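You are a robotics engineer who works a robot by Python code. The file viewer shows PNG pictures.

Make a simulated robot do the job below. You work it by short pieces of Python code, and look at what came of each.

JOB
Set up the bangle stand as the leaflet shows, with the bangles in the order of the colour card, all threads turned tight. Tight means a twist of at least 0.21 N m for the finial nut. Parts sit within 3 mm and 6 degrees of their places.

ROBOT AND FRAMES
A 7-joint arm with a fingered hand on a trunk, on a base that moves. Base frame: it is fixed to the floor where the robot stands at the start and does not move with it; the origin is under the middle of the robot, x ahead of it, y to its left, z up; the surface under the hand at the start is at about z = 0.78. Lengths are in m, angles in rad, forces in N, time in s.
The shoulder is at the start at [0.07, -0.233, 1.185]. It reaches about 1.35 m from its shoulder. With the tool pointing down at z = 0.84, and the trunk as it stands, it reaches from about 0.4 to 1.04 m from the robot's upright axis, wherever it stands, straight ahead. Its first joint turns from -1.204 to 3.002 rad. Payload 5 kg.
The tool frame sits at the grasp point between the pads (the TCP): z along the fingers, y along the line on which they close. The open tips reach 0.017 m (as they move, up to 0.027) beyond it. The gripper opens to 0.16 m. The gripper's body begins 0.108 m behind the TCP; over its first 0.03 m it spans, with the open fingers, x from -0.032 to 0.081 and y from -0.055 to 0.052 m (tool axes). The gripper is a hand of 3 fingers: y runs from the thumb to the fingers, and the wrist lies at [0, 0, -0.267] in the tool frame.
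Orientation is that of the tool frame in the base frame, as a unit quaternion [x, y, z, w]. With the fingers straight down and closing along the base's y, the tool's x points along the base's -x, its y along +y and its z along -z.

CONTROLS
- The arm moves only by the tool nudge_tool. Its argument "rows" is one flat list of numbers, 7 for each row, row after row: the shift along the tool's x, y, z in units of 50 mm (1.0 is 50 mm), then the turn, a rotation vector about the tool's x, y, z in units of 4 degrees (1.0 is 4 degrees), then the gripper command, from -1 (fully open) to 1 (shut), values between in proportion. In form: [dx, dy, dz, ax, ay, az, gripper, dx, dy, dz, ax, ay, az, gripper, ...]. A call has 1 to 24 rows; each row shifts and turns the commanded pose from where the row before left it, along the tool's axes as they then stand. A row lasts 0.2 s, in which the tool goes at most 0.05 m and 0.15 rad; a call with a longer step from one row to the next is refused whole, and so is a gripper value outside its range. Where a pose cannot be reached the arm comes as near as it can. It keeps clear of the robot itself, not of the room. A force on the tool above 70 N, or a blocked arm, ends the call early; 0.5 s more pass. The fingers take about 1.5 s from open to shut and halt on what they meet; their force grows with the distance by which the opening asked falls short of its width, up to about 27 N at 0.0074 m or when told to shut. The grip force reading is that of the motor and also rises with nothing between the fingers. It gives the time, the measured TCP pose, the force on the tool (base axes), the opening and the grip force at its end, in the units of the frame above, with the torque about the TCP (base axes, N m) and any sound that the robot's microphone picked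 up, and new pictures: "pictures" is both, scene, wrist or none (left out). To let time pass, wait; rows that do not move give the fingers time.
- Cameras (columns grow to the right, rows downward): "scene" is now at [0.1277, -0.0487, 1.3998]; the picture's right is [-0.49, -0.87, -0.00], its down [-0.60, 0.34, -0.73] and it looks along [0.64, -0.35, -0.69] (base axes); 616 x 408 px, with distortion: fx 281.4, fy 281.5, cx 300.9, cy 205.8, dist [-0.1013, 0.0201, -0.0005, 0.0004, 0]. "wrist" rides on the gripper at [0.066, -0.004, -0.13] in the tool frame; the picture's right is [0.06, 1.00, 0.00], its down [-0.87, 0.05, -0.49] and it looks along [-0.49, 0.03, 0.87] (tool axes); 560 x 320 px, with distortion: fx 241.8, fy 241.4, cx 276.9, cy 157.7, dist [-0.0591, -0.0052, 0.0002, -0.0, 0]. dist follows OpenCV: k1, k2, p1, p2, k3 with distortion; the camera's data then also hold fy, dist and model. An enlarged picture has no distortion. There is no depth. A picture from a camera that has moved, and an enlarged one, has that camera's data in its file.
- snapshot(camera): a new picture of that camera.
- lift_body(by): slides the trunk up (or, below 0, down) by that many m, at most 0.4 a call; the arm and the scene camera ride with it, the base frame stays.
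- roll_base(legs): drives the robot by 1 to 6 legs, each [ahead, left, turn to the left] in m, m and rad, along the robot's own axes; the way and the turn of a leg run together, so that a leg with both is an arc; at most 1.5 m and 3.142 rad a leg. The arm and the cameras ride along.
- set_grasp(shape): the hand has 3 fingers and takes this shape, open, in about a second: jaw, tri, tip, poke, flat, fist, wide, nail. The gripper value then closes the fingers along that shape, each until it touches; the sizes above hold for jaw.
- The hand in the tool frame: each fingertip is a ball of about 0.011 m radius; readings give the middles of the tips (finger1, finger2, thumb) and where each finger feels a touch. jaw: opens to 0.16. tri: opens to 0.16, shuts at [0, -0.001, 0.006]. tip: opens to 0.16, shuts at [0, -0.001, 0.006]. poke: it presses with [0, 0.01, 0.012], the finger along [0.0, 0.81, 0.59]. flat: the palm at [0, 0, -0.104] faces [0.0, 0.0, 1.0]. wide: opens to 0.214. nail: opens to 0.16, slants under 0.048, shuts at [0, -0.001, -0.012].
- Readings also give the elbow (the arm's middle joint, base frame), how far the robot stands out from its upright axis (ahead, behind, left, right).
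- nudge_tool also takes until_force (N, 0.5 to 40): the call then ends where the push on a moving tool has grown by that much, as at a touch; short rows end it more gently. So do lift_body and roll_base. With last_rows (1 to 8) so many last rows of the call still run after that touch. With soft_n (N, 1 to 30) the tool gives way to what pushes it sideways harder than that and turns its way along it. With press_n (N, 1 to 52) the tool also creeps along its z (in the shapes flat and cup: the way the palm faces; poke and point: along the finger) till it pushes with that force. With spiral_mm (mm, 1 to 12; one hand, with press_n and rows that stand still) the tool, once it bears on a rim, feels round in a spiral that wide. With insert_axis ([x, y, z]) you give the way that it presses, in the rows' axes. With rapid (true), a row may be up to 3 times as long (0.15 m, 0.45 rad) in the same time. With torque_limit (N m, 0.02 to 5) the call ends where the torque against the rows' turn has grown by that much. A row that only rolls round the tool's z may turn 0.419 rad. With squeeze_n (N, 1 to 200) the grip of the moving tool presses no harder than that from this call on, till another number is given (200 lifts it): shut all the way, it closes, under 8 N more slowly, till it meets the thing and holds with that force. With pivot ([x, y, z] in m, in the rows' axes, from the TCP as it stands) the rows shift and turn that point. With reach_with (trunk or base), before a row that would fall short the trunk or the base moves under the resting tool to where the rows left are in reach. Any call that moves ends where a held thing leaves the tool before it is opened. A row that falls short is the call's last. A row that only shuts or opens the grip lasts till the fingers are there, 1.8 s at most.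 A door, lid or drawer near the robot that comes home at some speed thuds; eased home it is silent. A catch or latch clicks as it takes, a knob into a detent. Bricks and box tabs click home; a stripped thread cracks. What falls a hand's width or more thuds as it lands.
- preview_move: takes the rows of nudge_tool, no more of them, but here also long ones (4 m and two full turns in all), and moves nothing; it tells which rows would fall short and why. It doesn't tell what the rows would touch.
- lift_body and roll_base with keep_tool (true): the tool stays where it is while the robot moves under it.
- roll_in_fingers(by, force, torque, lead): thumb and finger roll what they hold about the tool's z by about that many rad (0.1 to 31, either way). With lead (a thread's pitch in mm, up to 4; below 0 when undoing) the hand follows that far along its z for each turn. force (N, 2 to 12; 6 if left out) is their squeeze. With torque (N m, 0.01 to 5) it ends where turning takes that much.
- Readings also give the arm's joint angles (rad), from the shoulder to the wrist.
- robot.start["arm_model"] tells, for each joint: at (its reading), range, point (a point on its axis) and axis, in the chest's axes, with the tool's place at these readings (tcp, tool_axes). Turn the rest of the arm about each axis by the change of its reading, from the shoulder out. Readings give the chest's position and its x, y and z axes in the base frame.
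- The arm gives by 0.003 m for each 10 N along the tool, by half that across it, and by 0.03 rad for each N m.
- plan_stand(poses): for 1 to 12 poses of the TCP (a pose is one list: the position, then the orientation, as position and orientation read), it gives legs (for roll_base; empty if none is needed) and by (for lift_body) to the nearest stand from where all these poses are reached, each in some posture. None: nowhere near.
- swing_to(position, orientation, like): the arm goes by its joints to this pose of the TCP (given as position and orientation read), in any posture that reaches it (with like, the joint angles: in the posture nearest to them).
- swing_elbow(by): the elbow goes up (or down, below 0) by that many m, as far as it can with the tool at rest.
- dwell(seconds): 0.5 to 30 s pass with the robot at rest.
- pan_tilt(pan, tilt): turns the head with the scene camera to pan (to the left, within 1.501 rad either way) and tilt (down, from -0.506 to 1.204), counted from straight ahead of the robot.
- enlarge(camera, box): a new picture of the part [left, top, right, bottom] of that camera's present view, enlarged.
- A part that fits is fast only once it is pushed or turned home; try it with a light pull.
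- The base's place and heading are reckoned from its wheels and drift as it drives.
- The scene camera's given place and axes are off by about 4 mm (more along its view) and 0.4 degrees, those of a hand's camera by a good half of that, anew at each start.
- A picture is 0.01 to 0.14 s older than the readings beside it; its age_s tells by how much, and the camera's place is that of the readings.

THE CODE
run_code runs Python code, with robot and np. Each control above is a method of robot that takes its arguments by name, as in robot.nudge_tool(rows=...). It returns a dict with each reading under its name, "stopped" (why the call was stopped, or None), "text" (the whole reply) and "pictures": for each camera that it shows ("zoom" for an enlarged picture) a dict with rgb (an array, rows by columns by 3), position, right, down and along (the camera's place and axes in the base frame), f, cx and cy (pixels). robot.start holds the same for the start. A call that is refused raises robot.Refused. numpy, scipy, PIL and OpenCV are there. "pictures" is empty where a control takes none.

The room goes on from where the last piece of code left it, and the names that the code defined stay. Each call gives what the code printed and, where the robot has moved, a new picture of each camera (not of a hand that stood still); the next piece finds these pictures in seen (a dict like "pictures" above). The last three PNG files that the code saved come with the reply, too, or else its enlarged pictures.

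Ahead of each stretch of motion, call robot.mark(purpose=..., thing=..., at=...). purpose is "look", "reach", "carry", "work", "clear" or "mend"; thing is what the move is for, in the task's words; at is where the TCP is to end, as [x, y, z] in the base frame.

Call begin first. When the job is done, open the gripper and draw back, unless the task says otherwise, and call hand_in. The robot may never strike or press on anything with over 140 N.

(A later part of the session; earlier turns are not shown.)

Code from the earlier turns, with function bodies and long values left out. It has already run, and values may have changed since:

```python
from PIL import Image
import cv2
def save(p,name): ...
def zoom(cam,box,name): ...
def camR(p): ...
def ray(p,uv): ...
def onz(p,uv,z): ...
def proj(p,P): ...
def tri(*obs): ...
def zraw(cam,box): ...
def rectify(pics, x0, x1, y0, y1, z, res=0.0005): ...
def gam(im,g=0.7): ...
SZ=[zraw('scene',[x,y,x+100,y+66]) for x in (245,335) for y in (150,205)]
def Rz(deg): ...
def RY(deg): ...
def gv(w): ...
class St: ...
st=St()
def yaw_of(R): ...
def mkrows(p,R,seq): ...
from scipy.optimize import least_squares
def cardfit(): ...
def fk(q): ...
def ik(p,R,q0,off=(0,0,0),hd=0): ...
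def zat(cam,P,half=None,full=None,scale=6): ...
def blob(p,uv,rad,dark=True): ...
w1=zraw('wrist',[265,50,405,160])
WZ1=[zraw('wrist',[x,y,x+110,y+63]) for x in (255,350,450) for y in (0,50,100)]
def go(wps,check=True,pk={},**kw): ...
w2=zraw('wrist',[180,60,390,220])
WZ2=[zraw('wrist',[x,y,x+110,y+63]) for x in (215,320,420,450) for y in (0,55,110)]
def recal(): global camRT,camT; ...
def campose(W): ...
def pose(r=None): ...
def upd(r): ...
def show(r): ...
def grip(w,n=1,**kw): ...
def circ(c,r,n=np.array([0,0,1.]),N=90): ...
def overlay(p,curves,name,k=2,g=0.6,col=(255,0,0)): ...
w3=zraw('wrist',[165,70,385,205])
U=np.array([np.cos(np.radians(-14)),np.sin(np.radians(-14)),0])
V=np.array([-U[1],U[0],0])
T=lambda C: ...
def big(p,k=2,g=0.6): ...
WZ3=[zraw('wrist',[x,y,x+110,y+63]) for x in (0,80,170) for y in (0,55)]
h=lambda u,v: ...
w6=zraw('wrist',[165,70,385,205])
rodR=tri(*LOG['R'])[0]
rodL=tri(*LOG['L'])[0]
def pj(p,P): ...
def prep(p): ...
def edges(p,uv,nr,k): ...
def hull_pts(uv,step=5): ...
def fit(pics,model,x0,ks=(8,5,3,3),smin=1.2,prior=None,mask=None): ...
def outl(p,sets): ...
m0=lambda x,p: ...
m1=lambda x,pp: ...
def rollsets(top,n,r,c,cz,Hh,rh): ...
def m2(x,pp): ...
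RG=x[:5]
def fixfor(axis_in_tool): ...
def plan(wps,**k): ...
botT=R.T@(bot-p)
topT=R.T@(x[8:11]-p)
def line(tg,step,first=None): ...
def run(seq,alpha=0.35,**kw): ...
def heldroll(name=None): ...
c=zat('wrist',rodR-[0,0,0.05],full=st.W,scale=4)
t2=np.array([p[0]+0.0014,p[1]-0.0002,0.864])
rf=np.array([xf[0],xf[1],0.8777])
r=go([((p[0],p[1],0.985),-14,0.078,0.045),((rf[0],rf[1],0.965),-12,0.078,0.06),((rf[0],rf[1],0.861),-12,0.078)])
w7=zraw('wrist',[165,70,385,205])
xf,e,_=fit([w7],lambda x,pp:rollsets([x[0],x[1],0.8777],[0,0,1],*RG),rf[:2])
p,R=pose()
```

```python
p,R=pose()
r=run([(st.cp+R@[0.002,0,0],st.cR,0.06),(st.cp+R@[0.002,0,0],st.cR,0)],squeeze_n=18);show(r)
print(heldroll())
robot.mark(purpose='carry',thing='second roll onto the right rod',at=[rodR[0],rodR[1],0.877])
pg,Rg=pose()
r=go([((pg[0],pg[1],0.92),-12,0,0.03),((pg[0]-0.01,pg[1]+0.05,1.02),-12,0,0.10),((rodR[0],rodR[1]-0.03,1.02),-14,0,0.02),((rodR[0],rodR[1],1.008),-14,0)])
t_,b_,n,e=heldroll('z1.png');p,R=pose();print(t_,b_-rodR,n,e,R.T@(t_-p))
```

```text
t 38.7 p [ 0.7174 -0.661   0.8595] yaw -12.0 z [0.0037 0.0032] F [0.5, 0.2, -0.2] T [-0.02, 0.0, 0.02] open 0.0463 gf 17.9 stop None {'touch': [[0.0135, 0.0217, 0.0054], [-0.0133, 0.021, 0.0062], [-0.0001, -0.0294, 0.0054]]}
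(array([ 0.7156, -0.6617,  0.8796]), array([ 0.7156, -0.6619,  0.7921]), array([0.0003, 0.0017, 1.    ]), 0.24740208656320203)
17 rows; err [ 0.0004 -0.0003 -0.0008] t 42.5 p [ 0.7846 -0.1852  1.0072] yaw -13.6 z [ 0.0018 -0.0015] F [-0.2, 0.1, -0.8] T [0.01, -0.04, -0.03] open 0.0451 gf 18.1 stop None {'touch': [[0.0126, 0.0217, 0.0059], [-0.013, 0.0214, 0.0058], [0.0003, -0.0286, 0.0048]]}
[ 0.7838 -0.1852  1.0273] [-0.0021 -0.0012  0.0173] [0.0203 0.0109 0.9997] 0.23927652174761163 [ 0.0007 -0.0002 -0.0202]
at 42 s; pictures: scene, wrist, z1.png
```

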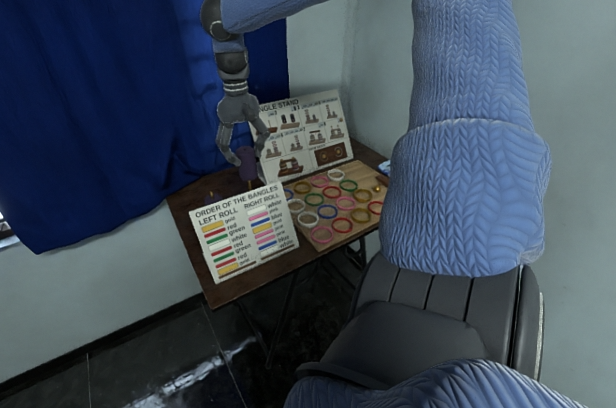

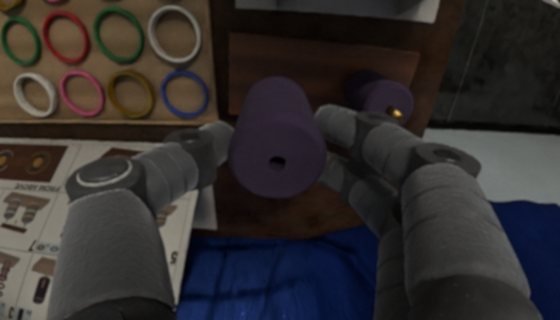

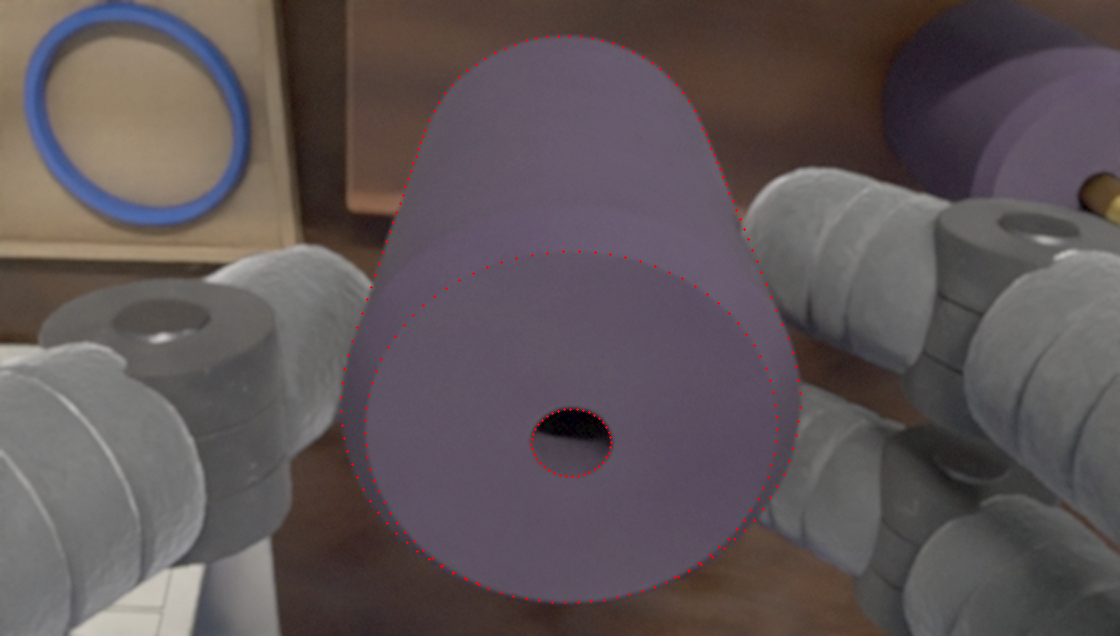

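```python
botT=R.T@(b_-p);topT=R.T@(t_-p);st.fix=fixfor(R.T@n);st.ty=-14
Rt=RY(-14)@st.fix
tg=rodR+[0,0,0.010]-Rt@botT
r=run(line(tg-[0,0,0.028],0.005,first=tg+[0,0,0.002]),until_force=4);show(r)
p,R=pose();print('mouth-rod',p+R@botT-rodR,'axis',R@(topT-botT)/0.0875)
if not r['stopped'] and p[2]<tg[2]-0.024:
    r=run(line(np.array([tg[0],tg[1],0.866]),0.006),until_force=6,soft_n=2);show(r)
    print(heldroll('z1.png'))
```

```text
t 44.5 p [ 0.7859 -0.1844  0.9727] yaw -14.3 z [0.0179 0.0071] F [0.1, -0.7, -0.6] T [0.0, -0.02, 0.01] open 0.0451 gf 18.3 stop None {'touch': [[0.0128, 0.0224, 0.0056], [-0.0125, 0.0221, 0.0072], [0.0, -0.0293, 0.0048]]}
mouth-rod [ 0.0003  0.0002 -0.0172] axis [0.0044 0.002  0.9997]
t 49.2 p [ 0.7869 -0.1836  0.8762] yaw -14.2 z [0.0168 0.0074] F [-0.8, 0.3, 1.3] T [-0.01, -0.01, 0.02] open 0.0457 gf 18.2 stop stopped in row 18: the force on the tool changed by as much as was asked; the commanded pose now lies on the row's line, as far along as the tool got {'touch': [[0.0132, 0.0214, 0.0065], [-0.0126, 0.0222, 0.0056], [-0.0004, -0.0296, 0.0039]]}
(array([ 0.7859, -0.184 ,  0.8967]), array([ 0.7854, -0.1839,  0.8093]), array([ 0.0048, -0.0015,  1.    ]), 0.24937722261558692)
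at 49 s; pictures: scene, wrist, z1.png
```

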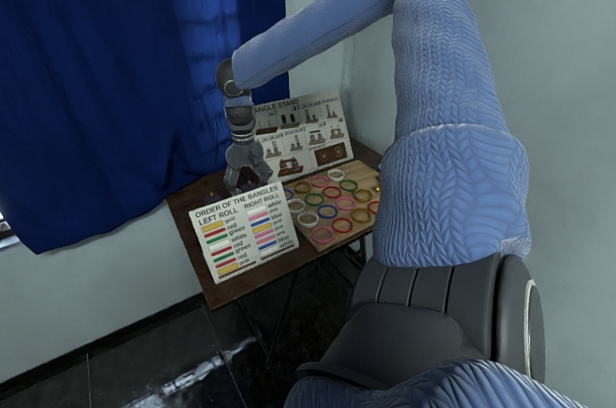

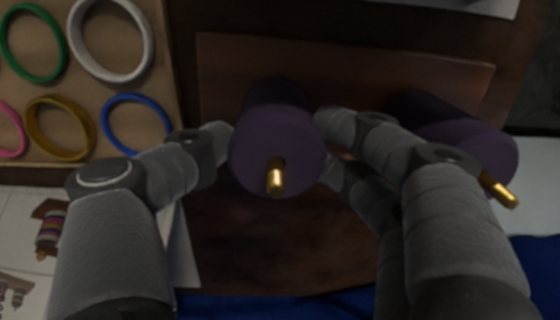

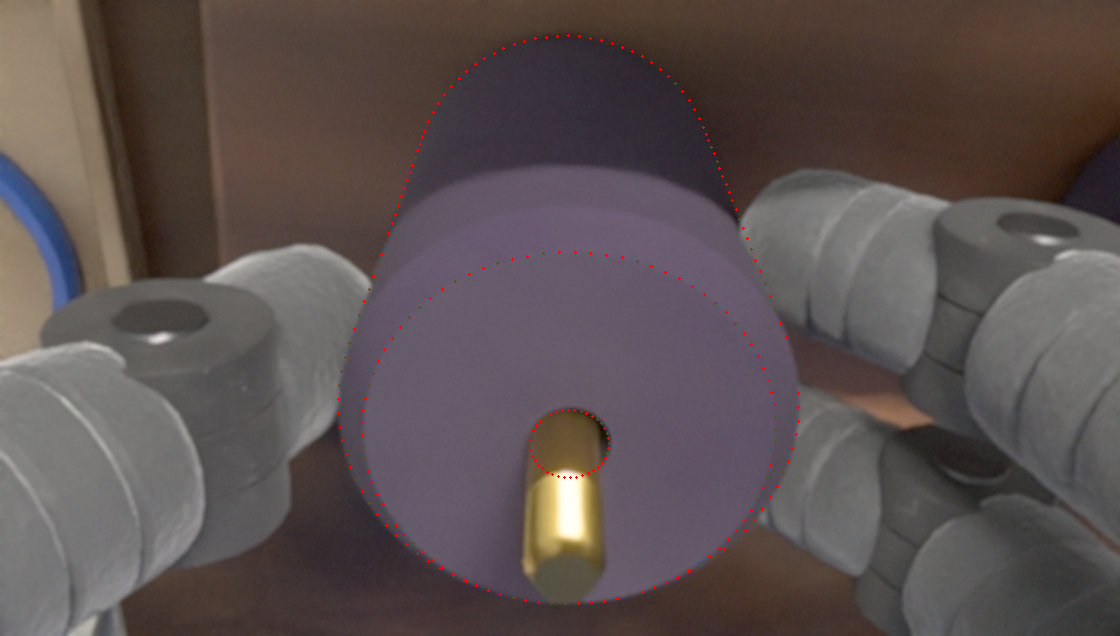

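```python
COL=[['blue','gold','pink','white'],['white','green','red','green'],['white','blue','pink','gold'],['pink','red','gold','red']]
pix=[[(223,201),(380,224),(531,260),(690,283)],[(196,348),(346,384),(500,414),(654,444)],[(165,503),(316,538),(470,567),(629,592)],[(132,662),(286,692),(444,716),(594,750)]]
WIDE=lambda c:c in('gold','white')
B0={(i,j):np.array([0.88-pix[i][j][1]*0.0005-0.0005,-0.2-pix[i][j][0]*0.0005-0.007]) for i in range(4) for j in range(4)}
def bset(c,z0,Rb,hb,n=(0,0,1.),N=48):
    n=np.array(n,float);n/=np.linalg.norm(n);o=np.array([c[0],c[1],z0])
    return np.vstack([circ(o+n*hb*a,Rb-d,n,N) for a,d in ((0,0.0012),(0.25,0.0002),(0.5,0),(0.75,0.0002),(1,0.0012))])
def isin(p,P,m=-25):
    u,v=pj(p,P)[0];hh,ww=p['rgb'].shape[:2];return m<u<ww-m and m<v<hh-m
def colmask(colname):
    def mk(p,ci,q,C):
        cen=q.mean(0);d=cen-q;d/=np.linalg.norm(d,axis=1,keepdims=True);im=np.asarray(p['rgb']).astype(np.uint8)
        if '_h' not in p: p['_h']=cv2.cvtColor(cv2.GaussianBlur(im,(0,0),1.2),cv2.COLOR_RGB2HSV)
        ok=np.zeros(len(q),bool)
        for t in (2,5,8):
            s=np.clip(np.round(q+d*t).astype(int),0,[im.shape[1]-1,im.shape[0]-1]);H,S,Vv=p['_h'][s[:,1],s[:,0]].astype(int).T
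            ok|={'blue':(abs(H-112)<12)&(S>110),'green':(abs(H-72)<18)&(S>110),'red':((H>168)|(H<4))&(S>150),'pink':(abs(H-167)<10)&(S>80),'gold':(abs(H-21)<9)&(S>150),'white':(S<60)&(Vv>95)}[colname]
        return ok
    return mk
allW=WZ1+WZ2+WZ3
BW={}
for k,c0 in B0.items():
    col=COL[k[0]][k[1]];hb=0.013 if WIDE(col) else 0.007
    pics=[p for p in allW if isin(p,[*c0,0.79])]
    if not pics: continue
    x,e,M=fit(pics,lambda x,p:[bset(x[:2],x[2],x[3],x[4])],[*c0,0.787,0.034,hb],ks=(14,8,4,3),mask=colmask(col),prior=lambda x:np.array([(x[2]-0.787)/0.004,(x[4]-hb)/0.003]))
    BW[k]=x;print(k,col,len(pics),int(sum((m[7]>0).sum() for m in M)),x,x[:2]-c0,round(e,2))
```

```text
(0, 0) blue 4 163 [ 0.7794 -0.3209  0.7861  0.0313  0.0119] [ 0.0004 -0.0024] 0.5
(0, 1) gold 5 232 [ 0.7667 -0.3972  0.7842  0.0331  0.0154] [-0.0008 -0.0002] 0.64
(0, 2) pink 4 211 [ 0.7497 -0.475   0.7874  0.0339  0.01  ] [ 0.0002 -0.0025] 0.33
(0, 3) white 5 223 [ 0.7337 -0.5522  0.7898  0.0341  0.0137] [-0.0043 -0.0002] 0.32
(1, 0) white 5 193 [ 0.7045 -0.304   0.7913  0.034   0.0118] [-0.001  0.001] 0.43
(1, 1) green 6 345 [ 0.6877 -0.382   0.7873  0.0343  0.0077] [ 0.0002 -0.002 ] 0.44
(1, 2) red 4 340 [ 0.6719 -0.4581  0.7867  0.0339  0.0076] [-0.0006 -0.0011] 0.46
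(1, 3) green 4 255 [ 0.6566 -0.5346  0.7896  0.0335  0.0057] [-0.0009 -0.0006] 0.46
(2, 0) white 2 68 [ 0.6281 -0.2807  0.787   0.0347  0.0095] [0.0001 0.0088] 0.29
(2, 1) blue 4 320 [ 0.6115 -0.3557  0.7767  0.0347  0.0096] [0.001  0.0093] 0.41
(2, 2) pink 5 279 [ 0.5972 -0.4272  0.7604  0.0337  0.0166] [0.0012 0.0148] 0.59
(2, 3) gold 2 181 [ 0.5803 -0.5246  0.7915  0.0315  0.0204] [-0.0032 -0.0031] 0.62
(3, 0) pink 1 75 [ 0.55   -0.2715  0.7869  0.0337  0.0101] [0.0015 0.0015] 0.41
(3, 1) red 1 77 [ 0.5339 -0.349   0.787   0.0338  0.0068] [0.0004 0.001 ] 0.29
(3, 2) gold 1 0 [ 0.5441 -0.3707  0.787  -0.0145  0.013 ] [0.0226 0.0583] 0.0
at 49 s; pictures: none, as the robot has not moved
```

```python
RB=0.034;Z0=0.787
HB=lambda c:0.0135 if WIDE(c) else 0.0075
def fitb(pics,k,c0,ks=(10,6,4,3)):
    col=COL[k[0]][k[1]];pics=[p for p in pics if isin(p,[*c0,0.79])]
    if not pics: return None
    x,e,M=fit(pics,lambda x,p:[bset(x,Z0,RB,HB(col))],c0,ks=ks,mask=colmask(col),prior=lambda x:(x-c0)/0.01)
    return x,e,int(sum((m[7]>0).sum() for m in M))
BS={}
for k,c0 in B0.items():
    out=[fitb(SZ,k,c0+[0,0.007])]+[fitb(P_,k,c0+[0,-0.001]) for P_ in (WZ1,WZ2,WZ3)]
    BS[k]=out
    print(k,COL[k[0]][k[1]].ljust(5),' | '.join('%.4f %.4f e%.2f n%3d'%(o[0][0],o[0][1],o[1],o[2]) if o else ' '*25 for o in out))
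```

```text
(0, 0) blue  0.7820 -0.3128 e0.43 n 38 | 0.7830 -0.3183 e0.25 n 23 | 0.7813 -0.3192 e0.64 n 88 | 0.7824 -0.3206 e0.48 n103
numpy/_core/fromnumeric.py:3860: RuntimeWarning: Mean of empty slice.
  return _methods._mean(a, axis=axis, dtype=dtype,
numpy/_core/_methods.py:144: RuntimeWarning: invalid value encountered in scalar divide
  ret = ret.dtype.type(ret / rcount)
(0, 1) gold  0.7677 -0.3897 e0.55 n 45 | 0.7675 -0.3980 enan n  0 | 0.7655 -0.3991 e0.50 n107 | 0.7666 -0.3974 e0.96 n116
(0, 2) pink  0.7560 -0.4684 e0.58 n 55 | 0.7511 -0.4734 e0.19 n 67 | 0.7497 -0.4740 e0.23 n 25 | 0.7500 -0.4769 e0.27 n120
(0, 3) white 0.7416 -0.5473 e0.29 n 69 | 0.7350 -0.5507 e0.47 n103 | 0.7380 -0.5530 enan n  0 | 0.7335 -0.5544 e0.82 n128
(1, 0) white 0.7085 -0.2987 e0.27 n 80 | 0.7057 -0.3011 e0.47 n 72 | 0.7042 -0.3033 e0.21 n 14 | 0.7041 -0.3050 e0.44 n112
(1, 1) green 0.6929 -0.3761 e0.29 n 81 | 0.6890 -0.3797 e0.57 n107 | 0.6877 -0.3810 e0.43 n163 | 0.6878 -0.3827 e0.37 n141
(1, 2) red   0.6769 -0.4530 e0.43 n 29 | 0.6727 -0.4574 e0.48 n 95 | 0.6717 -0.4584 e0.28 n189 | 0.6725 -0.4592 e0.49 n 86
(1, 3) green 0.6632 -0.5313 e0.46 n 56 | 0.6567 -0.5349 e0.48 n 99 | 0.6559 -0.5358 e0.61 n105 | 0.6563 -0.5370 e0.45 n121
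(2, 0) white 0.6307 -0.2833 e0.24 n 56 | 0.6278 -0.2849 e0.25 n 65 |                           |                          
(2, 1) blue  0.6155 -0.3608 e0.49 n 56 | 0.6113 -0.3634 e0.65 n126 | 0.6101 -0.3656 e0.79 n203 |                          
(2, 2) pink  0.6008 -0.4390 e0.29 n107 | 0.5962 -0.4434 e0.63 n118 | 0.5944 -0.4424 e0.24 n214 |                          
(2, 3) gold  0.5852 -0.5163 e0.57 n 78 | 0.5828 -0.5220 e0.77 n 71 | 0.5795 -0.5204 e0.82 n 78 |                          
(3, 0) pink  0.5531 -0.2682 e0.53 n 56 | 0.5500 -0.2691 e0.22 n 77 |                           |                          
(3, 1) red   0.5377 -0.3453 e0.62 n 56 | 0.5348 -0.3496 e0.42 n 74 |                           |                          
(3, 2) gold  0.5200 -0.4225 e0.60 n 58 | 0.5163 -0.4276 e0.26 n 51 |                           |                          
(3, 3) red   0.5080 -0.5013 e0.46 n 56 |                           |                           |
at 49 s; pictures: none, as the robot has not moved
```

```python
import warnings;warnings.filterwarnings('ignore')
Z0=0.790
BP={};dd=[]
for k,c0 in B0.items():
    s_=fitb(SZ,k,BS[k][0][0]+[-0.002,0.002])
    ws=[fitb(P_,k,o[0]) for P_,o in zip((WZ1,WZ2,WZ3),BS[k][1:]) if o]
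    ws=[o for o in ws if o and o[2]>40]
    BS[k]=[s_]+BS[k][1:]
    if ws:
        BP[k]=np.average([o[0] for o in ws],axis=0,weights=[o[2] for o in ws]);dd.append(s_[0]-BP[k])
        print(k,BP[k],'spread',np.ptp([o[0] for o in ws],axis=0),'scene-wrist',dd[-1])
BP[(3,3)]=BS[(3,3)][0][0]-np.median(dd[-7:],0)
print('corner FR',tri((w1,(83,231)),(w2,h(354,459)),(w7,(160,183))))
print('corner FL',tri((w6,h(67,224)),(c,h(452,592))))
def drawtop(pics,name,z,x0=0.44,x1=0.86,y0=-0.74,y1=-0.2,extra=[]):
    im=gam(rectify(pics,x0,x1,y0,y1,z)).copy()
    for k,cc in BP.items(): cv2.circle(im,(int((y1-cc[1])/0.0005),int((x1-cc[0])/0.0005)),68,(255,255,0),1)
    for a,b in extra: cv2.line(im,(int((y1-a[1])/0.0005),int((x1-a[0])/0.0005)),(int((y1-b[1])/0.0005),int((x1-b[0])/0.0005)),(255,0,0),1)
    Image.fromarray(im).save(name)
drawtop(WZ3+WZ1[:6],'z1.png',0.795);drawtop(SZ,'z2.png',0.795)
```

```text
(0, 0) [ 0.7807 -0.3215] spread [0.0029 0.0035] scene-wrist [0.0015 0.0091]
(0, 1) [ 0.7644 -0.3988] spread [0.0031 0.0026] scene-wrist [0.0029 0.0093]
(0, 2) [ 0.7497 -0.4749] spread [0.0003 0.0001] scene-wrist [0.0028 0.0084]
(0, 3) [ 0.7337 -0.5522] spread [0.0003 0.    ] scene-wrist [0.0051 0.0075]
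(1, 0) [ 0.7045 -0.3043] spread [0.0006 0.0006] scene-wrist [0.001  0.0068]
(1, 1) [ 0.6881 -0.3818] spread [0.0004 0.0015] scene-wrist [0.0021 0.0073]
(1, 2) [ 0.6714 -0.46  ] spread [0.0014 0.0025] scene-wrist [0.004 0.008]
(1, 3) [ 0.6557 -0.5366] spread [0.0014 0.0016] scene-wrist [0.0049 0.0078]
(2, 0) [ 0.6275 -0.2887] spread [0. 0.] scene-wrist [0.0008 0.0067]
(2, 1) [ 0.6103 -0.3678] spread [0.0014 0.0019] scene-wrist [0.0029 0.0085]
(2, 2) [ 0.5946 -0.4447] spread [0.0033 0.0018] scene-wrist [0.0036 0.0075]
(2, 3) [ 0.5803 -0.5218] spread [0.0023 0.0002] scene-wrist [0.0027 0.0078]
(3, 0) [ 0.5504 -0.2726] spread [0. 0.] scene-wrist [0.0003 0.0051]
(3, 1) [ 0.5344 -0.3508] spread [0. 0.] scene-wrist [0.0014 0.0068]
(3, 2) [ 0.5167 -0.4301] spread [0. 0.] scene-wrist [0.0012 0.0093]
corner FR (array([ 0.7481, -0.7166,  0.7909]), array([0.001 , 0.0007, 0.0007]))
corner FL (array([ 0.8371, -0.2858,  0.7933]), array([0., 0.]))
at 49 s; pictures: z1.png, z2.png
```

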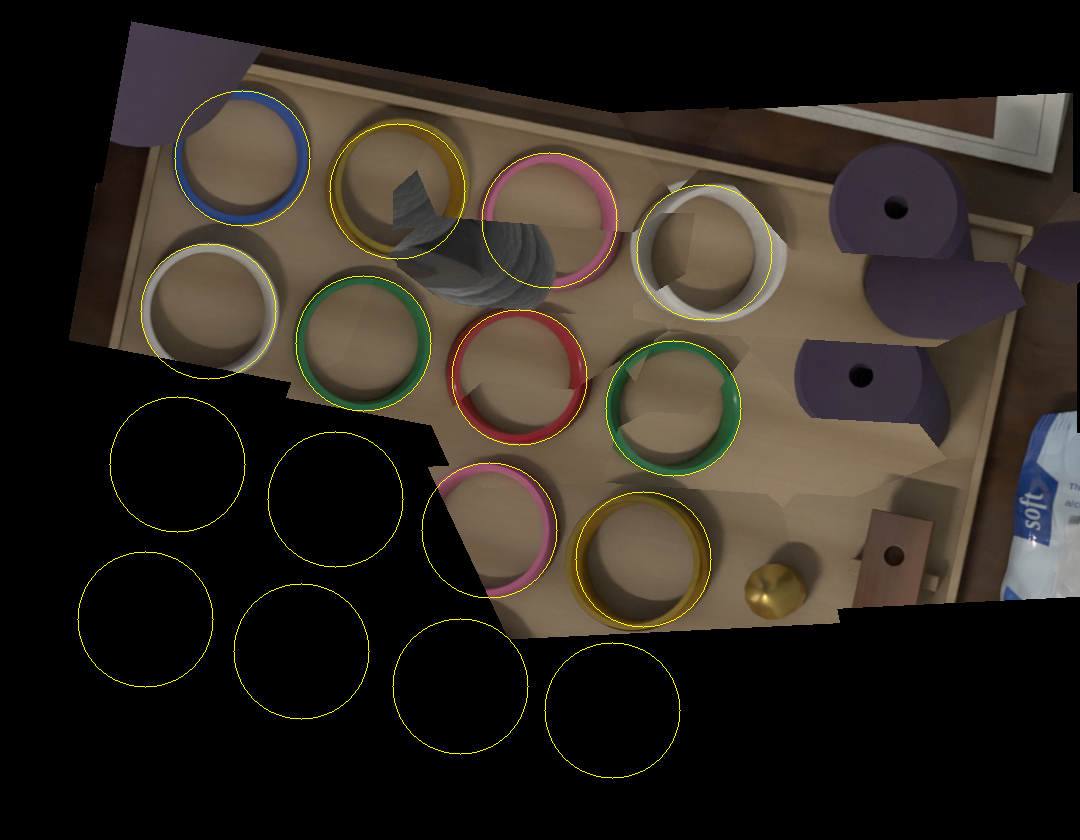

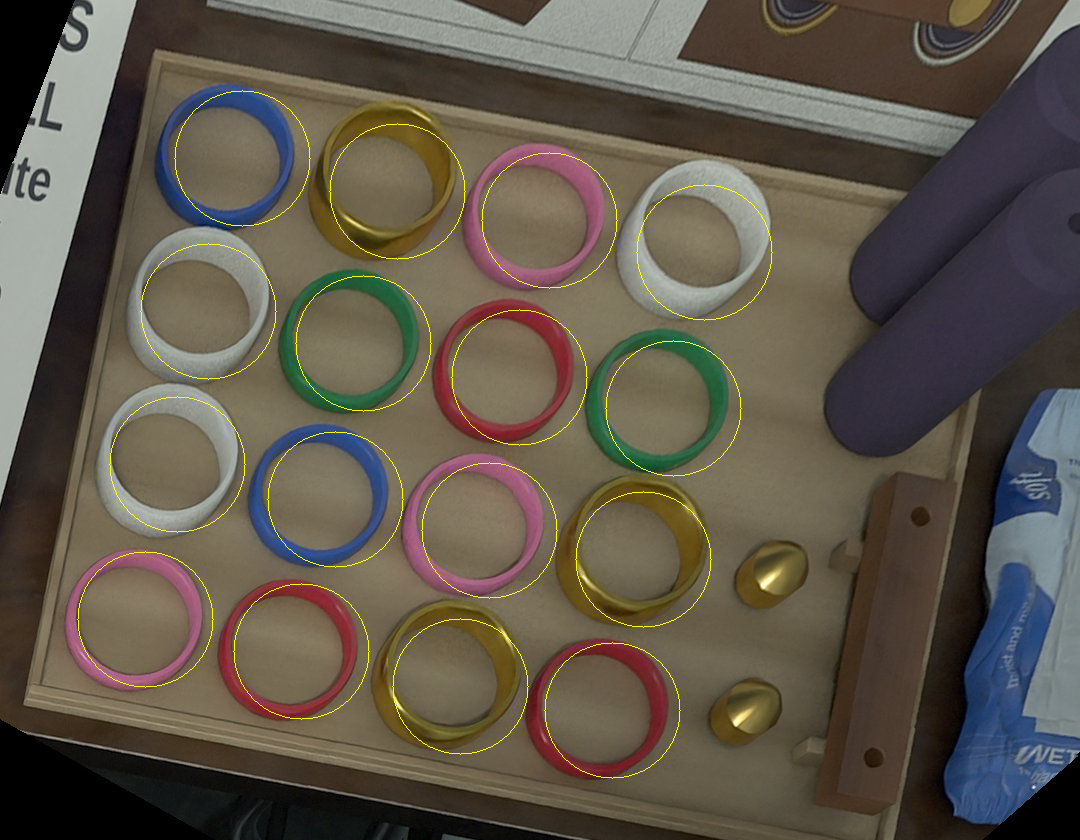

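```python
ks_=[k for k in BP if k!=(3,3)]
def gridf(x,k):
    th=x[2];u=np.array([np.cos(th),np.sin(th)]);v=np.array([-u[1],u[0]]);return x[:2]-k[0]*x[3]*u-k[1]*x[3]*v
gs=least_squares(lambda x:np.concatenate([gridf(x,k)-BP[k] for k in ks_]),[0.781,-0.321,-0.2,0.079]);print(gs.x,np.abs(gs.fun).max(),np.degrees(gs.x[2]))
BG={k:gridf(gs.x,k) for k in BP}
TU=np.array([np.cos(gs.x[2]),np.sin(gs.x[2]),0]);TV=np.array([-TU[1],TU[0],0]);TO=np.r_[gs.x[:2],0]
NUT=[np.array([0.566,-0.592]),np.array([0.496,-0.578])]
FLOOR=0.789
def hand(w):
    """spheres (tool frame): x,y,z,r"""
    d=(w-0.078)/2;S=[]
    def seg(a,b,r0,r1,n=5):
        for t in np.linspace(0,1,n): S.append([*(np.array(a)*(1-t)+np.array(b)*t),r0*(1-t)+r1*t])
    for sx in (-0.0152,0.0152):
        tip=(sx,0.0495+d,0.006);dip=(sx,0.067+0.75*d,-0.011);pip=(sx,0.071+0.5*d,-0.052);mcp=(sx,0.035,-0.11)
        seg(tip,dip,0.011,0.0125,7);seg(dip,pip,0.0135,0.015);seg(pip,mcp,0.015,0.015)
    tip=(0,-0.0505-d,0.005);ip=(0,-0.057-0.9*d,-0.019);mp=(0,-0.068-0.5*d,-0.06);b=(0,-0.035,-0.11)
    seg(tip,ip,0.0115,0.0135,7);seg(ip,mp,0.014,0.016);seg(mp,b,0.016,0.017)
    for y in (-0.012,0.006): S.append([0.066,y,-0.13,0.018])
    for y in (-0.022,0.022): S.append([0,y,-0.14,0.036])
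    return np.array(S)
def dring(P,c,r0,r1,z0,z1):
    rr=np.linalg.norm(P[:,:2]-np.array(c)[:2],axis=1)
    a=np.maximum(r0-rr,rr-r1);b=np.maximum(z0-P[:,2],P[:,2]-z1)
    return np.hypot(np.maximum(a,0),np.maximum(b,0))+np.minimum(np.maximum(a,b),0)
def dbox(P,o,ax,lo,hi):
    q=(P-o)@np.array(ax).T;d=np.maximum(np.array(lo)-q,q-np.array(hi))
    return np.linalg.norm(np.maximum(d,0),axis=1)+np.minimum(d.max(1),0)
ZA=np.array([0,0,1.]);pitch=gs.x[3]
def drim(P):
    A=[TU,TV,ZA];z=FLOOR+0.004;L=3*pitch
    return np.minimum.reduce([dbox(P,TO,A,[0.042,-0.4,0.7],[0.048,0.047,z]),dbox(P,TO,A,[-L-0.048,-0.4,0.7],[-L-0.042,0.047,z]),dbox(P,TO,A,[-L-0.048,0.041,0.7],[0.048,0.047,z])])
CO=np.array([0.566,-0.196,0.782]);CU=np.array([0.977,-0.212,0]);CV=np.array([0.212,0.977,0])
def dcard(P):
    s=(0.104*CU+0.177*ZA);s/=np.linalg.norm(s);nn=np.cross(s,CV)
    a=dbox(P,CO,[s,CV,nn],[0,0,-0.003],[0.206,0.26,0.003])
    b=dbox(P,CO,[CU,CV,ZA],[0.09,0,0],[0.133,0.26,0.10]);c_=dbox(P,CO,[CU,CV,ZA],[0.09,0,0],[0.118,0.26,0.16])
    return np.minimum.reduce([a,b,c_])
LO=np.array([0.852,-0.305,0.782])
def dleaf(P):
    s=np.array(TU*np.sin(0.5)+ZA*np.cos(0.5));nn=np.cross(s,TV)
    return dbox(P,LO,[s,TV,nn],[0,-0.40,-0.003],[0.3,0.0,0.003])
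print('leaflet corner',onz(SZ[0],pj(SZ[0],[0.86-5*0.0005,-0.2-208*0.0005,0.795])[0],0.785))
def pickclear(k,yaw,left,w=None,det=False):
    wide=WIDE(COL[k[0]][k[1]]);w=w or (0.0715 if wide else 0.070)
    S=hand(w);Rm=RY(yaw);zt=FLOOR+0.017+(0.002 if wide else 0.0008)
    P=(S[:,:3]+[0,-0.001,0])@Rm.T+np.r_[BG[k],zt];r=S[:,3]
    D={'rim':(drim(P)-r).min(),'card':(dcard(P)-r).min()-0.008,'leaf':(dleaf(P)-r).min()-0.008}
    for m in left:
        if m!=k and max(abs(m[0]-k[0]),abs(m[1]-k[1]))<=1: D[m]=(dring(P,BG[m],0.031,0.0335,FLOOR,FLOOR+HB(COL[m[0]][m[1]])-0.0005)-r).min()-0.0005
    for i,c_ in enumerate(NUT): D['nut%d'%i]=(dring(P,c_,-1,0.0145,FLOOR,FLOOR+0.022)-r).min()
    D['base']=(dbox(P,(rodL+rodR)/2*[1,1,0],[U,V,ZA],[-0.052,-0.127,0.7],[0.052,0.127,0.807])-r).min()
    D['roll']=(dring(P,rodR,-1,0.036,0.8,0.9)-r).min()
    return D if det else min(D.values())
ORDER=['gold','red','green','red','white','green','red','gold','white','blue','pink','pink','gold','blue','pink','white']
from functools import lru_cache
YAWS=np.arange(-120,240,3)
@lru_cache(None)
def prof(k,nb): return np.array([pickclear(k,y,nb) for y in YAWS])
def nbs(k,left): return frozenset(m for m in left if m!=k and max(abs(m[0]-k[0]),abs(m[1]-k[1]))<=1)
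@lru_cache(None)
def best(left):
    if not left: return 0,()
    col=ORDER[16-len(left)];o=[]
    for k in left:
        if COL[k[0]][k[1]]==col:
            pr=prof(k,nbs(k,left));c_=pr.max();cost=max(0,0.004-c_)**2
            b=best(left-{k});o.append((cost+b[0],((k,c_,YAWS[pr.argmax()]),)+b[1]))
    return min(o,key=lambda t:t[0])
res=best(frozenset(BG));left=set(BG)
def spans(pr,thr):
    ok=pr>=thr;s=[];i=0
    while i<len(ok):
        if ok[i]:
            j=i
            while j+1<len(ok) and ok[j+1]: j+=1
            s.append((int(YAWS[i]),int(YAWS[j])));i=j
        i+=1
    return s
for k,c_,y in res[1]:
    pr=prof(k,nbs(k,left));print(k,COL[k[0]][k[1]],'%.1f mm'%(c_*1000),y,spans(pr,min(0.003,c_-0.001)));left.remove(k)
```

```text
[ 0.7811 -0.3211 -0.2019  0.0788] 0.0019370670310911442 -11.567644087384508
leaflet corner [ 0.8695 -0.3083  0.785 ]
(3, 2) gold -1.4 mm 213 [(-57, -57), (33, 54), (105, 123), (213, 213)]
(3, 1) red 4.3 mm 204 [(204, 204)]
(1, 3) green 3.8 mm 204 [(132, 135), (204, 204)]
(1, 2) red 4.3 mm 204 [(132, 132), (204, 204)]
(0, 3) white 5.2 mm 132 [(129, 135)]
(1, 1) green 3.7 mm 132 [(132, 132), (204, 204)]
(3, 3) red 12.1 mm -36 [(-48, -24)]
(2, 3) gold 38.8 mm -111 [(-120, -66), (42, 129), (210, 237)]
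(1, 0) white -0.4 mm 210 [(129, 132), (204, 213)]
(2, 1) blue 32.6 mm -102 [(-120, -66), (42, 114), (222, 237)]
(3, 0) pink -1.1 mm 210 [(207, 210)]
(0, 2) pink 3.7 mm 132 [(129, 132)]
(0, 1) gold 5.2 mm 132 [(129, 135)]
(0, 0) blue 0.2 mm 123 [(120, 123)]
(2, 2) pink 82.3 mm -45 [(-120, 237)]
(2, 0) white 22.9 mm 87 [(60, 117)]
at 49 s; pictures: none, as the robot has not moved
```

```python
import itertools,time
@lru_cache(None)
def handlow(w):
    S=hand(w);return S[S[:,2]>-0.03]
YAWS=np.arange(-120,240,2)
RMS=np.array([RY(y) for y in YAWS])
OPT=[(w,dx,dy) for w in (0.068,0.070,0.072,0.075) for dx in (-0.002,0,0.002) for dy in (-0.002,0,0.002)]
@lru_cache(None)
def table(k):
    """clearances [option,yaw] to fixed things, own ring and each neighbour"""
    wide=WIDE(COL[k[0]][k[1]]);opts=[(w,dx,dy,dz) for (w,dx,dy) in OPT for dz in ((0.002,0.0045) if wide else (0.0008,))]
    T={}
    big_=np.array([min(pickclear(k,y,[],det=True)[n_] for n_ in ('card','leaf','roll')) for y in YAWS])
    for oi,(w,dx,dy,dz) in enumerate(opts):
        S=handlow(w);P=(np.einsum('yij,nj->yni',RMS,S[:,:3]+[dx,dy-0.001,0])+np.r_[BG[k],FLOOR+0.017+dz]).reshape(-1,3);r=S[:,3]
        f=lambda d:(d.reshape(len(YAWS),-1)-r).min(1)
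        fx=[f(drim(P)),big_,f(dbox(P,(rodL+rodR)/2*[1,1,0],[U,V,ZA],[-0.052,-0.127,0.7],[0.052,0.127,0.807]))]+[f(dring(P,c_,-1,0.0145,FLOOR,FLOOR+0.02)) for c_ in NUT]
        own=f(dring(P,BG[k],-1,0.034,FLOOR-1,FLOOR+HB(COL[k[0]][k[1]])-0.0005))
        T.setdefault('fix',[]).append(np.minimum.reduce(fx));T.setdefault('own',[]).append(own+0.0005)
        for m in nbs(k,BG): T.setdefault(m,[]).append(f(dring(P,BG[m],-1,0.034,FLOOR-1,FLOOR+HB(COL[m[0]][m[1]])-0.0005)))
    return opts,{a:np.array(b) for a,b in T.items()}
@lru_cache(None)
def prof2(k,nb):
    opts,T=table(k);C=np.minimum.reduce([T['fix'],T['own']]+[T[m] for m in nb])
    pen=np.array([0.15*(abs(o[1])+abs(o[2]))+0.2*(o[3]>0.003)*0.002 for o in opts])[:,None]
    C2=np.minimum(C,0.0055)-pen
    return C2.max(0),C2.argmax(0),C
@lru_cache(None)
def allbest(left):
    if not left: return [(0,())]
    col=ORDER[16-len(left)];o=[]
    for k in left:
        if COL[k[0]][k[1]]==col:
            pr=prof2(k,nbs(k,left))[0];cost=max(0,0.0045-pr.max())**2*1e6
            o+=[(cost+b[0],(k,)+b[1]) for b in allbest(left-{k})]
    return sorted(o,key=lambda t:t[0])[:6]
t0=time.time();AB=allbest(frozenset(BG));print(time.time()-t0)
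for c_,o in AB: print(round(c_,1),o)
def report(order):
    left=set(BG)
    for k in order:
        pr,ai,C=prof2(k,nbs(k,left));j=pr.argmax()
        print(k,COL[k[0]][k[1]],'%.1f mm'%(C[ai[j],j]*1000),YAWS[j],table(k)[0][ai[j]],spans(pr,pr.max()-0.0008));left.remove(k)
report(AB[0][1])
```

```text
14.29477310180664
57.3 ((3, 2), (3, 1), (1, 3), (1, 2), (0, 3), (1, 1), (3, 3), (2, 3), (1, 0), (2, 1), (0, 2), (3, 0), (0, 1), (0, 0), (2, 2), (2, 0))
57.3 ((3, 2), (3, 1), (1, 3), (1, 2), (0, 3), (1, 1), (3, 3), (2, 3), (1, 0), (2, 1), (0, 2), (2, 2), (0, 1), (0, 0), (3, 0), (2, 0))
57.3 ((3, 2), (3, 1), (1, 3), (1, 2), (0, 3), (1, 1), (3, 3), (2, 3), (1, 0), (2, 1), (2, 2), (0, 2), (0, 1), (0, 0), (3, 0), (2, 0))
57.3 ((3, 2), (3, 3), (1, 3), (1, 2), (0, 3), (1, 1), (3, 1), (2, 3), (1, 0), (2, 1), (0, 2), (3, 0), (0, 1), (0, 0), (2, 2), (2, 0))
57.3 ((3, 2), (3, 3), (1, 3), (1, 2), (0, 3), (1, 1), (3, 1), (2, 3), (1, 0), (2, 1), (0, 2), (2, 2), (0, 1), (0, 0), (3, 0), (2, 0))
57.3 ((3, 2), (3, 3), (1, 3), (1, 2), (0, 3), (1, 1), (3, 1), (2, 3), (1, 0), (2, 1), (2, 2), (0, 2), (0, 1), (0, 0), (3, 0), (2, 0))
(3, 2) gold 0.7 mm 214 (0.068, 0, 0, 0.0045) [(-60, -52), (30, 56), (100, 128), (210, 218)]
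(3, 1) red 4.1 mm 204 (0.072, 0, 0, 0.0008) [(202, 204)]
(1, 3) green 5.1 mm 204 (0.075, -0.002, 0, 0.0008) [(132, 134), (204, 204)]
(1, 2) red 5.1 mm 204 (0.075, -0.002, 0, 0.0008) [(130, 134), (204, 206)]
(0, 3) white 5.1 mm 132 (0.075, 0, 0, 0.0045) [(130, 134)]
(1, 1) green 5.0 mm 132 (0.075, 0.002, 0, 0.0008) [(130, 132), (204, 206)]
(3, 3) red 5.6 mm -44 (0.075, 0, 0, 0.0008) [(-46, -26)]
(2, 3) gold 4.9 mm -94 (0.075, 0, 0, 0.002) [(-120, -64), (42, 130), (210, 238)]
(1, 0) white 2.7 mm 212 (0.072, -0.002, 0, 0.0045) [(128, 130), (168, 168), (208, 212)]
(2, 1) blue 5.6 mm -120 (0.075, 0, 0, 0.0008) [(-120, -66), (42, 116), (222, 238)]
(0, 2) pink 3.5 mm 132 (0.072, 0, 0, 0.0008) [(128, 134)]
(3, 0) pink 0.8 mm 210 (0.068, -0.002, 0.002, 0.0008) [(208, 210)]
(0, 1) gold 5.1 mm 132 (0.075, 0, 0, 0.0045) [(130, 134)]
(0, 0) blue 1.1 mm 122 (0.07, 0, 0.002, 0.0008) [(118, 128)]
(2, 2) pink 5.6 mm -120 (0.075, 0, 0, 0.0008) [(-120, 238)]
(2, 0) white 4.9 mm 76 (0.075, 0, 0, 0.002) [(60, 116)]
at 49 s; pictures: none, as the robot has not moved
```

```python
NUT=[np.array([0.5648,-0.589]),np.array([0.496,-0.575])]
@lru_cache(None)
def table(k):
    wide=WIDE(COL[k[0]][k[1]]);opts=[(w,dx,dy,dz) for (w,dx,dy) in OPT for dz in ((0.002,0.0045,0.0065) if wide else (0.0008,))]
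    T={}
    big_=np.array([min(pickclear(k,y,[],det=True)[n_] for n_ in ('card','leaf','roll')) for y in YAWS])
    for oi,(w,dx,dy,dz) in enumerate(opts):
        S=handlow(w);P=(np.einsum('yij,nj->yni',RMS,S[:,:3]+[dx,dy-0.001,0])+np.r_[BG[k],FLOOR+0.017+dz]).reshape(-1,3);r=S[:,3]
        f=lambda d:(d.reshape(len(YAWS),-1)-r).min(1)
        fx=[f(drim(P)),big_,f(dbox(P,(rodL+rodR)/2*[1,1,0],[U,V,ZA],[-0.052,-0.127,0.7],[0.052,0.127,0.807]))]+[f(dring(P,c_,-1,0.0145,FLOOR,FLOOR+0.02)) for c_ in NUT]
        own=f(dring(P,BG[k],-1,0.034,FLOOR-1,FLOOR+HB(COL[k[0]][k[1]])-0.0005))
        T.setdefault('fix',[]).append(np.minimum.reduce(fx));T.setdefault('own',[]).append(own+0.0005)
        for m in nbs(k,BG): T.setdefault(m,[]).append(f(dring(P,BG[m],-1,0.034,FLOOR-1,FLOOR+HB(COL[m[0]][m[1]])-0.0005)))
    return opts,{a:np.array(b) for a,b in T.items()}
@lru_cache(None)
def prof2(k,nb):
    opts,T=table(k);C=np.minimum.reduce([T['fix'],T['own']]+[T[m] for m in nb])
    pen=np.array([0.15*(abs(o[1])+abs(o[2]))+0.15*max(0,o[3]-0.002) for o in opts])[:,None]
    C2=np.minimum(C,0.0048)-pen-(np.maximum(0,np.abs(YAWS-160)-25)*1.2e-5+(YAWS>212)*0.002)[None]
    return C2.max(0),C2.argmax(0),C
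allbest.cache_clear();AB=allbest(frozenset(BG))
for c_,o in AB: print(round(c_,1),o)
report(AB[0][1])
def standclear(p,yaw,w,full,own=None,det=False):
    S=hand(w);P=S[:,:3]@RY(yaw).T+p;r=S[:,3];D={}
    D['card']=(dcard(P)-r).min();D['leaf']=(dleaf(P)-r).min()
    for nm,c_ in (('L',rodL),('R',rodR)):
        if nm==own: continue
        d=np.minimum(dring(P,c_,-1,0.0275,0.8,0.895),dring(P,c_,-1,0.004,0.8,0.923))
        if nm in full: d=np.minimum(d,dring(P,c_,-1,0.036,0.8,0.89))
        D[nm]=(d-r).min()
    return D if det else min(D.values())
for y in range(120,215,10):
    print(y,{a:round(b*1000) for a,b in standclear(np.r_[rodL[:2],0.826],y,0.075,[],'L',True).items()},{a:round(b*1000) for a,b in standclear(np.r_[rodR[:2],0.826],y,0.075,['L'],'R',True).items()})
```

```text
51.5 ((3, 2), (3, 1), (1, 3), (1, 2), (0, 3), (1, 1), (3, 3), (2, 3), (1, 0), (2, 1), (3, 0), (0, 2), (0, 1), (0, 0), (2, 2), (2, 0))
51.5 ((3, 2), (3, 1), (1, 3), (1, 2), (0, 3), (1, 1), (3, 3), (2, 3), (1, 0), (2, 1), (0, 2), (3, 0), (0, 1), (0, 0), (2, 2), (2, 0))
51.5 ((3, 2), (3, 1), (1, 3), (1, 2), (0, 3), (1, 1), (3, 3), (2, 3), (1, 0), (2, 1), (0, 2), (2, 2), (0, 1), (0, 0), (3, 0), (2, 0))
51.5 ((3, 2), (3, 1), (1, 3), (1, 2), (0, 3), (1, 1), (3, 3), (2, 3), (1, 0), (2, 1), (2, 2), (0, 2), (0, 1), (0, 0), (3, 0), (2, 0))
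51.5 ((3, 2), (3, 3), (1, 3), (1, 2), (0, 3), (1, 1), (3, 1), (2, 3), (1, 0), (2, 1), (3, 0), (0, 2), (0, 1), (0, 0), (2, 2), (2, 0))
51.5 ((3, 2), (3, 3), (1, 3), (1, 2), (0, 3), (1, 1), (3, 1), (2, 3), (1, 0), (2, 1), (0, 2), (3, 0), (0, 1), (0, 0), (2, 2), (2, 0))
(3, 2) gold 2.5 mm 122 (0.07, 0, 0, 0.0065) [(102, 126), (212, 212)]
(3, 1) red 4.1 mm 204 (0.072, 0, 0, 0.0008) [(202, 204)]
(1, 3) green 5.1 mm 132 (0.075, 0.002, 0, 0.0008) [(132, 134), (204, 204)]
(1, 2) red 5.1 mm 132 (0.075, 0.002, 0, 0.0008) [(130, 134), (204, 206)]
(0, 3) white 5.1 mm 132 (0.075, 0, 0, 0.0045) [(124, 138)]
(1, 1) green 5.0 mm 132 (0.075, 0.002, 0, 0.0008) [(130, 132), (204, 204)]
(3, 3) red 5.0 mm -30 (0.075, 0, 0, 0.0008) [(-46, -28)]
(2, 3) gold 4.9 mm 126 (0.075, 0, 0, 0.002) [(60, 128), (210, 212)]
(1, 0) white 3.7 mm 162 (0.075, 0, -0.002, 0.0065) [(130, 166), (210, 212)]
(2, 1) blue 5.6 mm 112 (0.075, 0, 0, 0.0008) [(46, 116)]
(3, 0) pink 0.8 mm 210 (0.068, -0.002, 0.002, 0.0008) [(208, 210)]
(0, 2) pink 3.5 mm 132 (0.072, 0, 0, 0.0008) [(128, 134)]
(0, 1) gold 5.1 mm 132 (0.075, 0, 0, 0.0045) [(124, 138)]
(0, 0) blue 1.1 mm 122 (0.07, 0, 0.002, 0.0008) [(118, 128)]
(2, 2) pink 5.6 mm 136 (0.075, 0, 0, 0.0008) [(70, 212)]
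(2, 0) white 4.9 mm 112 (0.075, 0, 0, 0.002) [(62, 120)]
120 {'card': 8, 'leaf': 189, 'R': 27} {'card': 1, 'leaf': 112, 'L': 33}
130 {'card': 15, 'leaf': 189, 'R': 17} {'card': 8, 'leaf': 112, 'L': 22}
140 {'card': 24, 'leaf': 180, 'R': 9} {'card': 17, 'leaf': 106, 'L': 12}
150 {'card': 34, 'leaf': 172, 'R': 5} {'card': 27, 'leaf': 99, 'L': 5}
160 {'card': 45, 'leaf': 167, 'R': 7} {'card': 39, 'leaf': 91, 'L': 1}
170 {'card': 57, 'leaf': 164, 'R': 6} {'card': 51, 'leaf': 82, 'L': 1}
180 {'card': 55, 'leaf': 163, 'R': 5} {'card': 48, 'leaf': 75, 'L': 5}
190 {'card': 43, 'leaf': 165, 'R': 10} {'card': 36, 'leaf': 71, 'L': 13}
200 {'card': 33, 'leaf': 163, 'R': 18} {'card': 26, 'leaf': 69, 'L': 24}
210 {'card': 24, 'leaf': 163, 'R': 29} {'card': 17, 'leaf': 71, 'L': 35}
at 49 s; pictures: none, as the robot has not moved
```

```python
o2=((2,3),(3,3),(1,3),(1,2),(0,3),(1,1),(3,1),(3,2),(1,0),(2,1),(2,2),(0,2),(0,1),(0,0),(3,0),(2,0))
report(o2)
left=set(BG)
for k in o2[:2]:
    pr,ai,C=prof2(k,nbs(k,left));print(k,[(int(y),round(C[a,j]*1000,1)) for j,(y,a) in enumerate(zip(YAWS,ai)) if C[a,j]>-0.001]);left.remove(k)
```

```text
(2, 3) gold 3.8 mm 128 (0.072, 0, 0, 0.0065) [(124, 130), (206, 212)]
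(3, 3) red 2.4 mm 212 (0.07, 0.002, 0, 0.0008) [(212, 212)]
(1, 3) green 5.6 mm 130 (0.075, 0, 0, 0.0008) [(116, 134), (204, 204)]
(1, 2) red 5.1 mm 132 (0.075, 0.002, 0, 0.0008) [(130, 134), (204, 206)]
(0, 3) white 5.1 mm 132 (0.075, 0, 0, 0.0045) [(124, 138)]
(1, 1) green 5.0 mm 132 (0.075, 0.002, 0, 0.0008) [(130, 132), (204, 204)]
(3, 1) red -2.2 mm 212 (0.068, 0.002, -0.002, 0.0008) [(-56, -56), (100, 126), (212, 212)]
(3, 2) gold 4.9 mm 152 (0.075, 0, 0, 0.002) [(144, 206)]
(1, 0) white 3.7 mm 162 (0.075, 0, -0.002, 0.0065) [(130, 166), (210, 212)]
(2, 1) blue 5.6 mm 112 (0.075, 0, 0, 0.0008) [(46, 116)]
(2, 2) pink 5.6 mm 136 (0.075, 0, 0, 0.0008) [(70, 212)]
(0, 2) pink 3.5 mm 132 (0.072, 0, 0, 0.0008) [(128, 134)]
(0, 1) gold 5.1 mm 132 (0.075, 0, 0, 0.0045) [(124, 138)]
(0, 0) blue 1.1 mm 122 (0.07, 0, 0.002, 0.0008) [(118, 128)]
(3, 0) pink 0.8 mm 210 (0.068, -0.002, 0.002, 0.0008) [(208, 210)]
(2, 0) white 4.9 mm 112 (0.075, 0, 0, 0.002) [(62, 120)]
(2, 3) [(-120, np.float64(-0.5)), (-118, np.float64(-0.5)), (-116, np.float64(-0.5)), (-114, np.float64(-0.5)), (-112, np.float64(-0.5)), (-110, np.float64(-0.2)), (-108, np.float64(-0.0)), (-106, np.float64(-0.3)), (-104, np.float64(-0.0)), (-102, np.float64(-0.0)), (-100, np.float64(-0.0)), (-98, np.float64(-0.2)), (-96, np.float64(-0.0)), (-94, np.float64(-0.1)), (-92, np.float64(-0.5)), (-90, np.float64(-0.5)), (-88, np.float64(-0.5)), (-86, np.float64(-0.5)), (-84, np.float64(-0.5)), (-82, np.float64(-0.5)), (-80, np.float64(-0.5)), (-78, np.float64(-0.5)), (-76, np.float64(-0.5)), (-74, np.float64(-0.5)), (-72, np.float64(-0.5)), (-70, np.float64(-0.4)), (-68, np.float64(0.1)), (-66, np.float64(0.5)), (-64, np.float64(1.0)), (-62, np.float64(1.5)), (-60, np.float64(2.0)), (-58, np.float64(1.9)), (-56, np.float64(2.2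)), (-54, np.float64(2.1)), (-52, np.float64(1.8)), (-50, np.float64(1.2)), (-48, np.float64(0.7)), (-46, np.float64(0.3)), (-44, np.float64(-0.0)), (-42, np.float64(-0.5)), (-40, np.float64(-0.5)), (-38, np.float64(-0.5)), (-36, np.float64(-0.5)), (-34, np.float64(-0.5)), (-32, np.float64(-0.5)), (-30, np.float64(-0.5)), (-28, np.float64(-0.5)), (-26, np.float64(-0.5)), (-24, np.float64(-0.5)), (-22, np.float64(-0.5)), (-20, np.float64(-0.5)), (-18, np.float64(-1.0)), (-4, np.float64(-0.5)), (-2, np.float64(-0.5)), (0, np.float64(-0.5)), (2, np.float64(-0.5)), (4, np.float64(-0.5)), (6, np.float64(-0.5)), (8, np.float64(-0.5)), (10, np.float64(-0.5)), (12, np.float64(-0.5)), (14, np.float64(-0.5)), (16, np.float64(-0.5)), (18, np.float64(-0.5)), (20, np.float64(-0.4)), (22, np.float64(0.1)), (24, np.float64(0.5)), (26, np.float64(1.0)), (28, np.float64(1.5)), (30, np.float64(2.0)), (32, np.float64(1.9)), (34, np.float64(2.2)), (36, np.float64(2.1)), (38, np.float64(1.8)), (40, np.float64(1.2)), (42, np.float64(0.7)), (44, np.float64(0.3)), (46, np.float64(-0.0)), (48, np.float64(-0.5)), (50, np.float64(-0.5)), (52, np.float64(-0.5)), (54, np.float64(-0.5)), (56, np.float64(-0.5)), (58, np.float64(-0.5)), (60, np.float64(-0.5)), (62, np.float64(-0.5)), (64, np.float64(-0.5)), (66, np.float64(-0.5)), (68, np.float64(-0.5)), (70, np.float64(-0.2)), (72, np.float64(-0.0)), (74, np.float64(-0.3)), (76, np.float64(-0.0)), (78, np.float64(-0.0)), (80, np.float64(-0.0)), (82, np.float64(-0.2)), (84, np.float64(-0.0)), (86, np.float64(-0.1)), (88, np.float64(-0.5)), (90, np.float64(-0.5)), (92, np.float64(-0.5)), (94, np.float64(-0.5)), (96, np.float64(-0.5)), (98, np.float64(-0.5)), (100, np.float64(-0.5)), (102, np.float64(-0.5)), (104, np.float64(-0.5)), (106, np.float64(-0.5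)), (108, np.float64(-0.5)), (110, np.float64(-0.4)), (112, np.float64(0.1)), (114, np.float64(0.5)), (116, np.float64(1.0)), (118, np.float64(1.5)), (120, np.float64(2.0)), (122, np.float64(2.7)), (124, np.float64(3.6)), (126, np.float64(3.3)), (128, np.float64(3.8)), (130, np.float64(3.9)), (132, np.float64(2.5)), (134, np.float64(1.1)), (136, np.float64(0.1)), (166, np.float64(-0.9)), (168, np.float64(-0.7)), (170, np.float64(-0.9)), (200, np.float64(0.1)), (202, np.float64(1.1)), (204, np.float64(2.4)), (206, np.float64(3.8)), (208, np.float64(3.4)), (210, np.float64(3.7)), (212, np.float64(3.9)), (214, np.float64(3.1)), (216, np.float64(2.4)), (218, np.float64(1.8)), (220, np.float64(1.2)), (222, np.float64(0.7)), (224, np.float64(0.3)), (226, np.float64(-0.0)), (228, np.float64(-0.5)), (230, np.float64(-0.5)), (232, np.float64(-0.5)), (234, np.float64(-0.5)), (236, np.float64(-0.5)), (238, np.float64(-0.5))]
(3, 3) [(-68, np.float64(-0.8)), (-66, np.float64(-0.3)), (-64, np.float64(0.4)), (-62, np.float64(1.0)), (-60, np.float64(0.8)), (-58, np.float64(-0.2)), (132, np.float64(-0.7)), (134, np.float64(-0.1)), (136, np.float64(0.2)), (138, np.float64(-0.6)), (210, np.float64(0.7)), (212, np.float64(2.4)), (214, np.float64(1.9)), (216, np.float64(1.6)), (218, np.float64(1.0)), (220, np.float64(0.7)), (222, np.float64(-0.0)), (224, np.float64(-0.6))]
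at 49 s; pictures: none, as the robot has not moved
```

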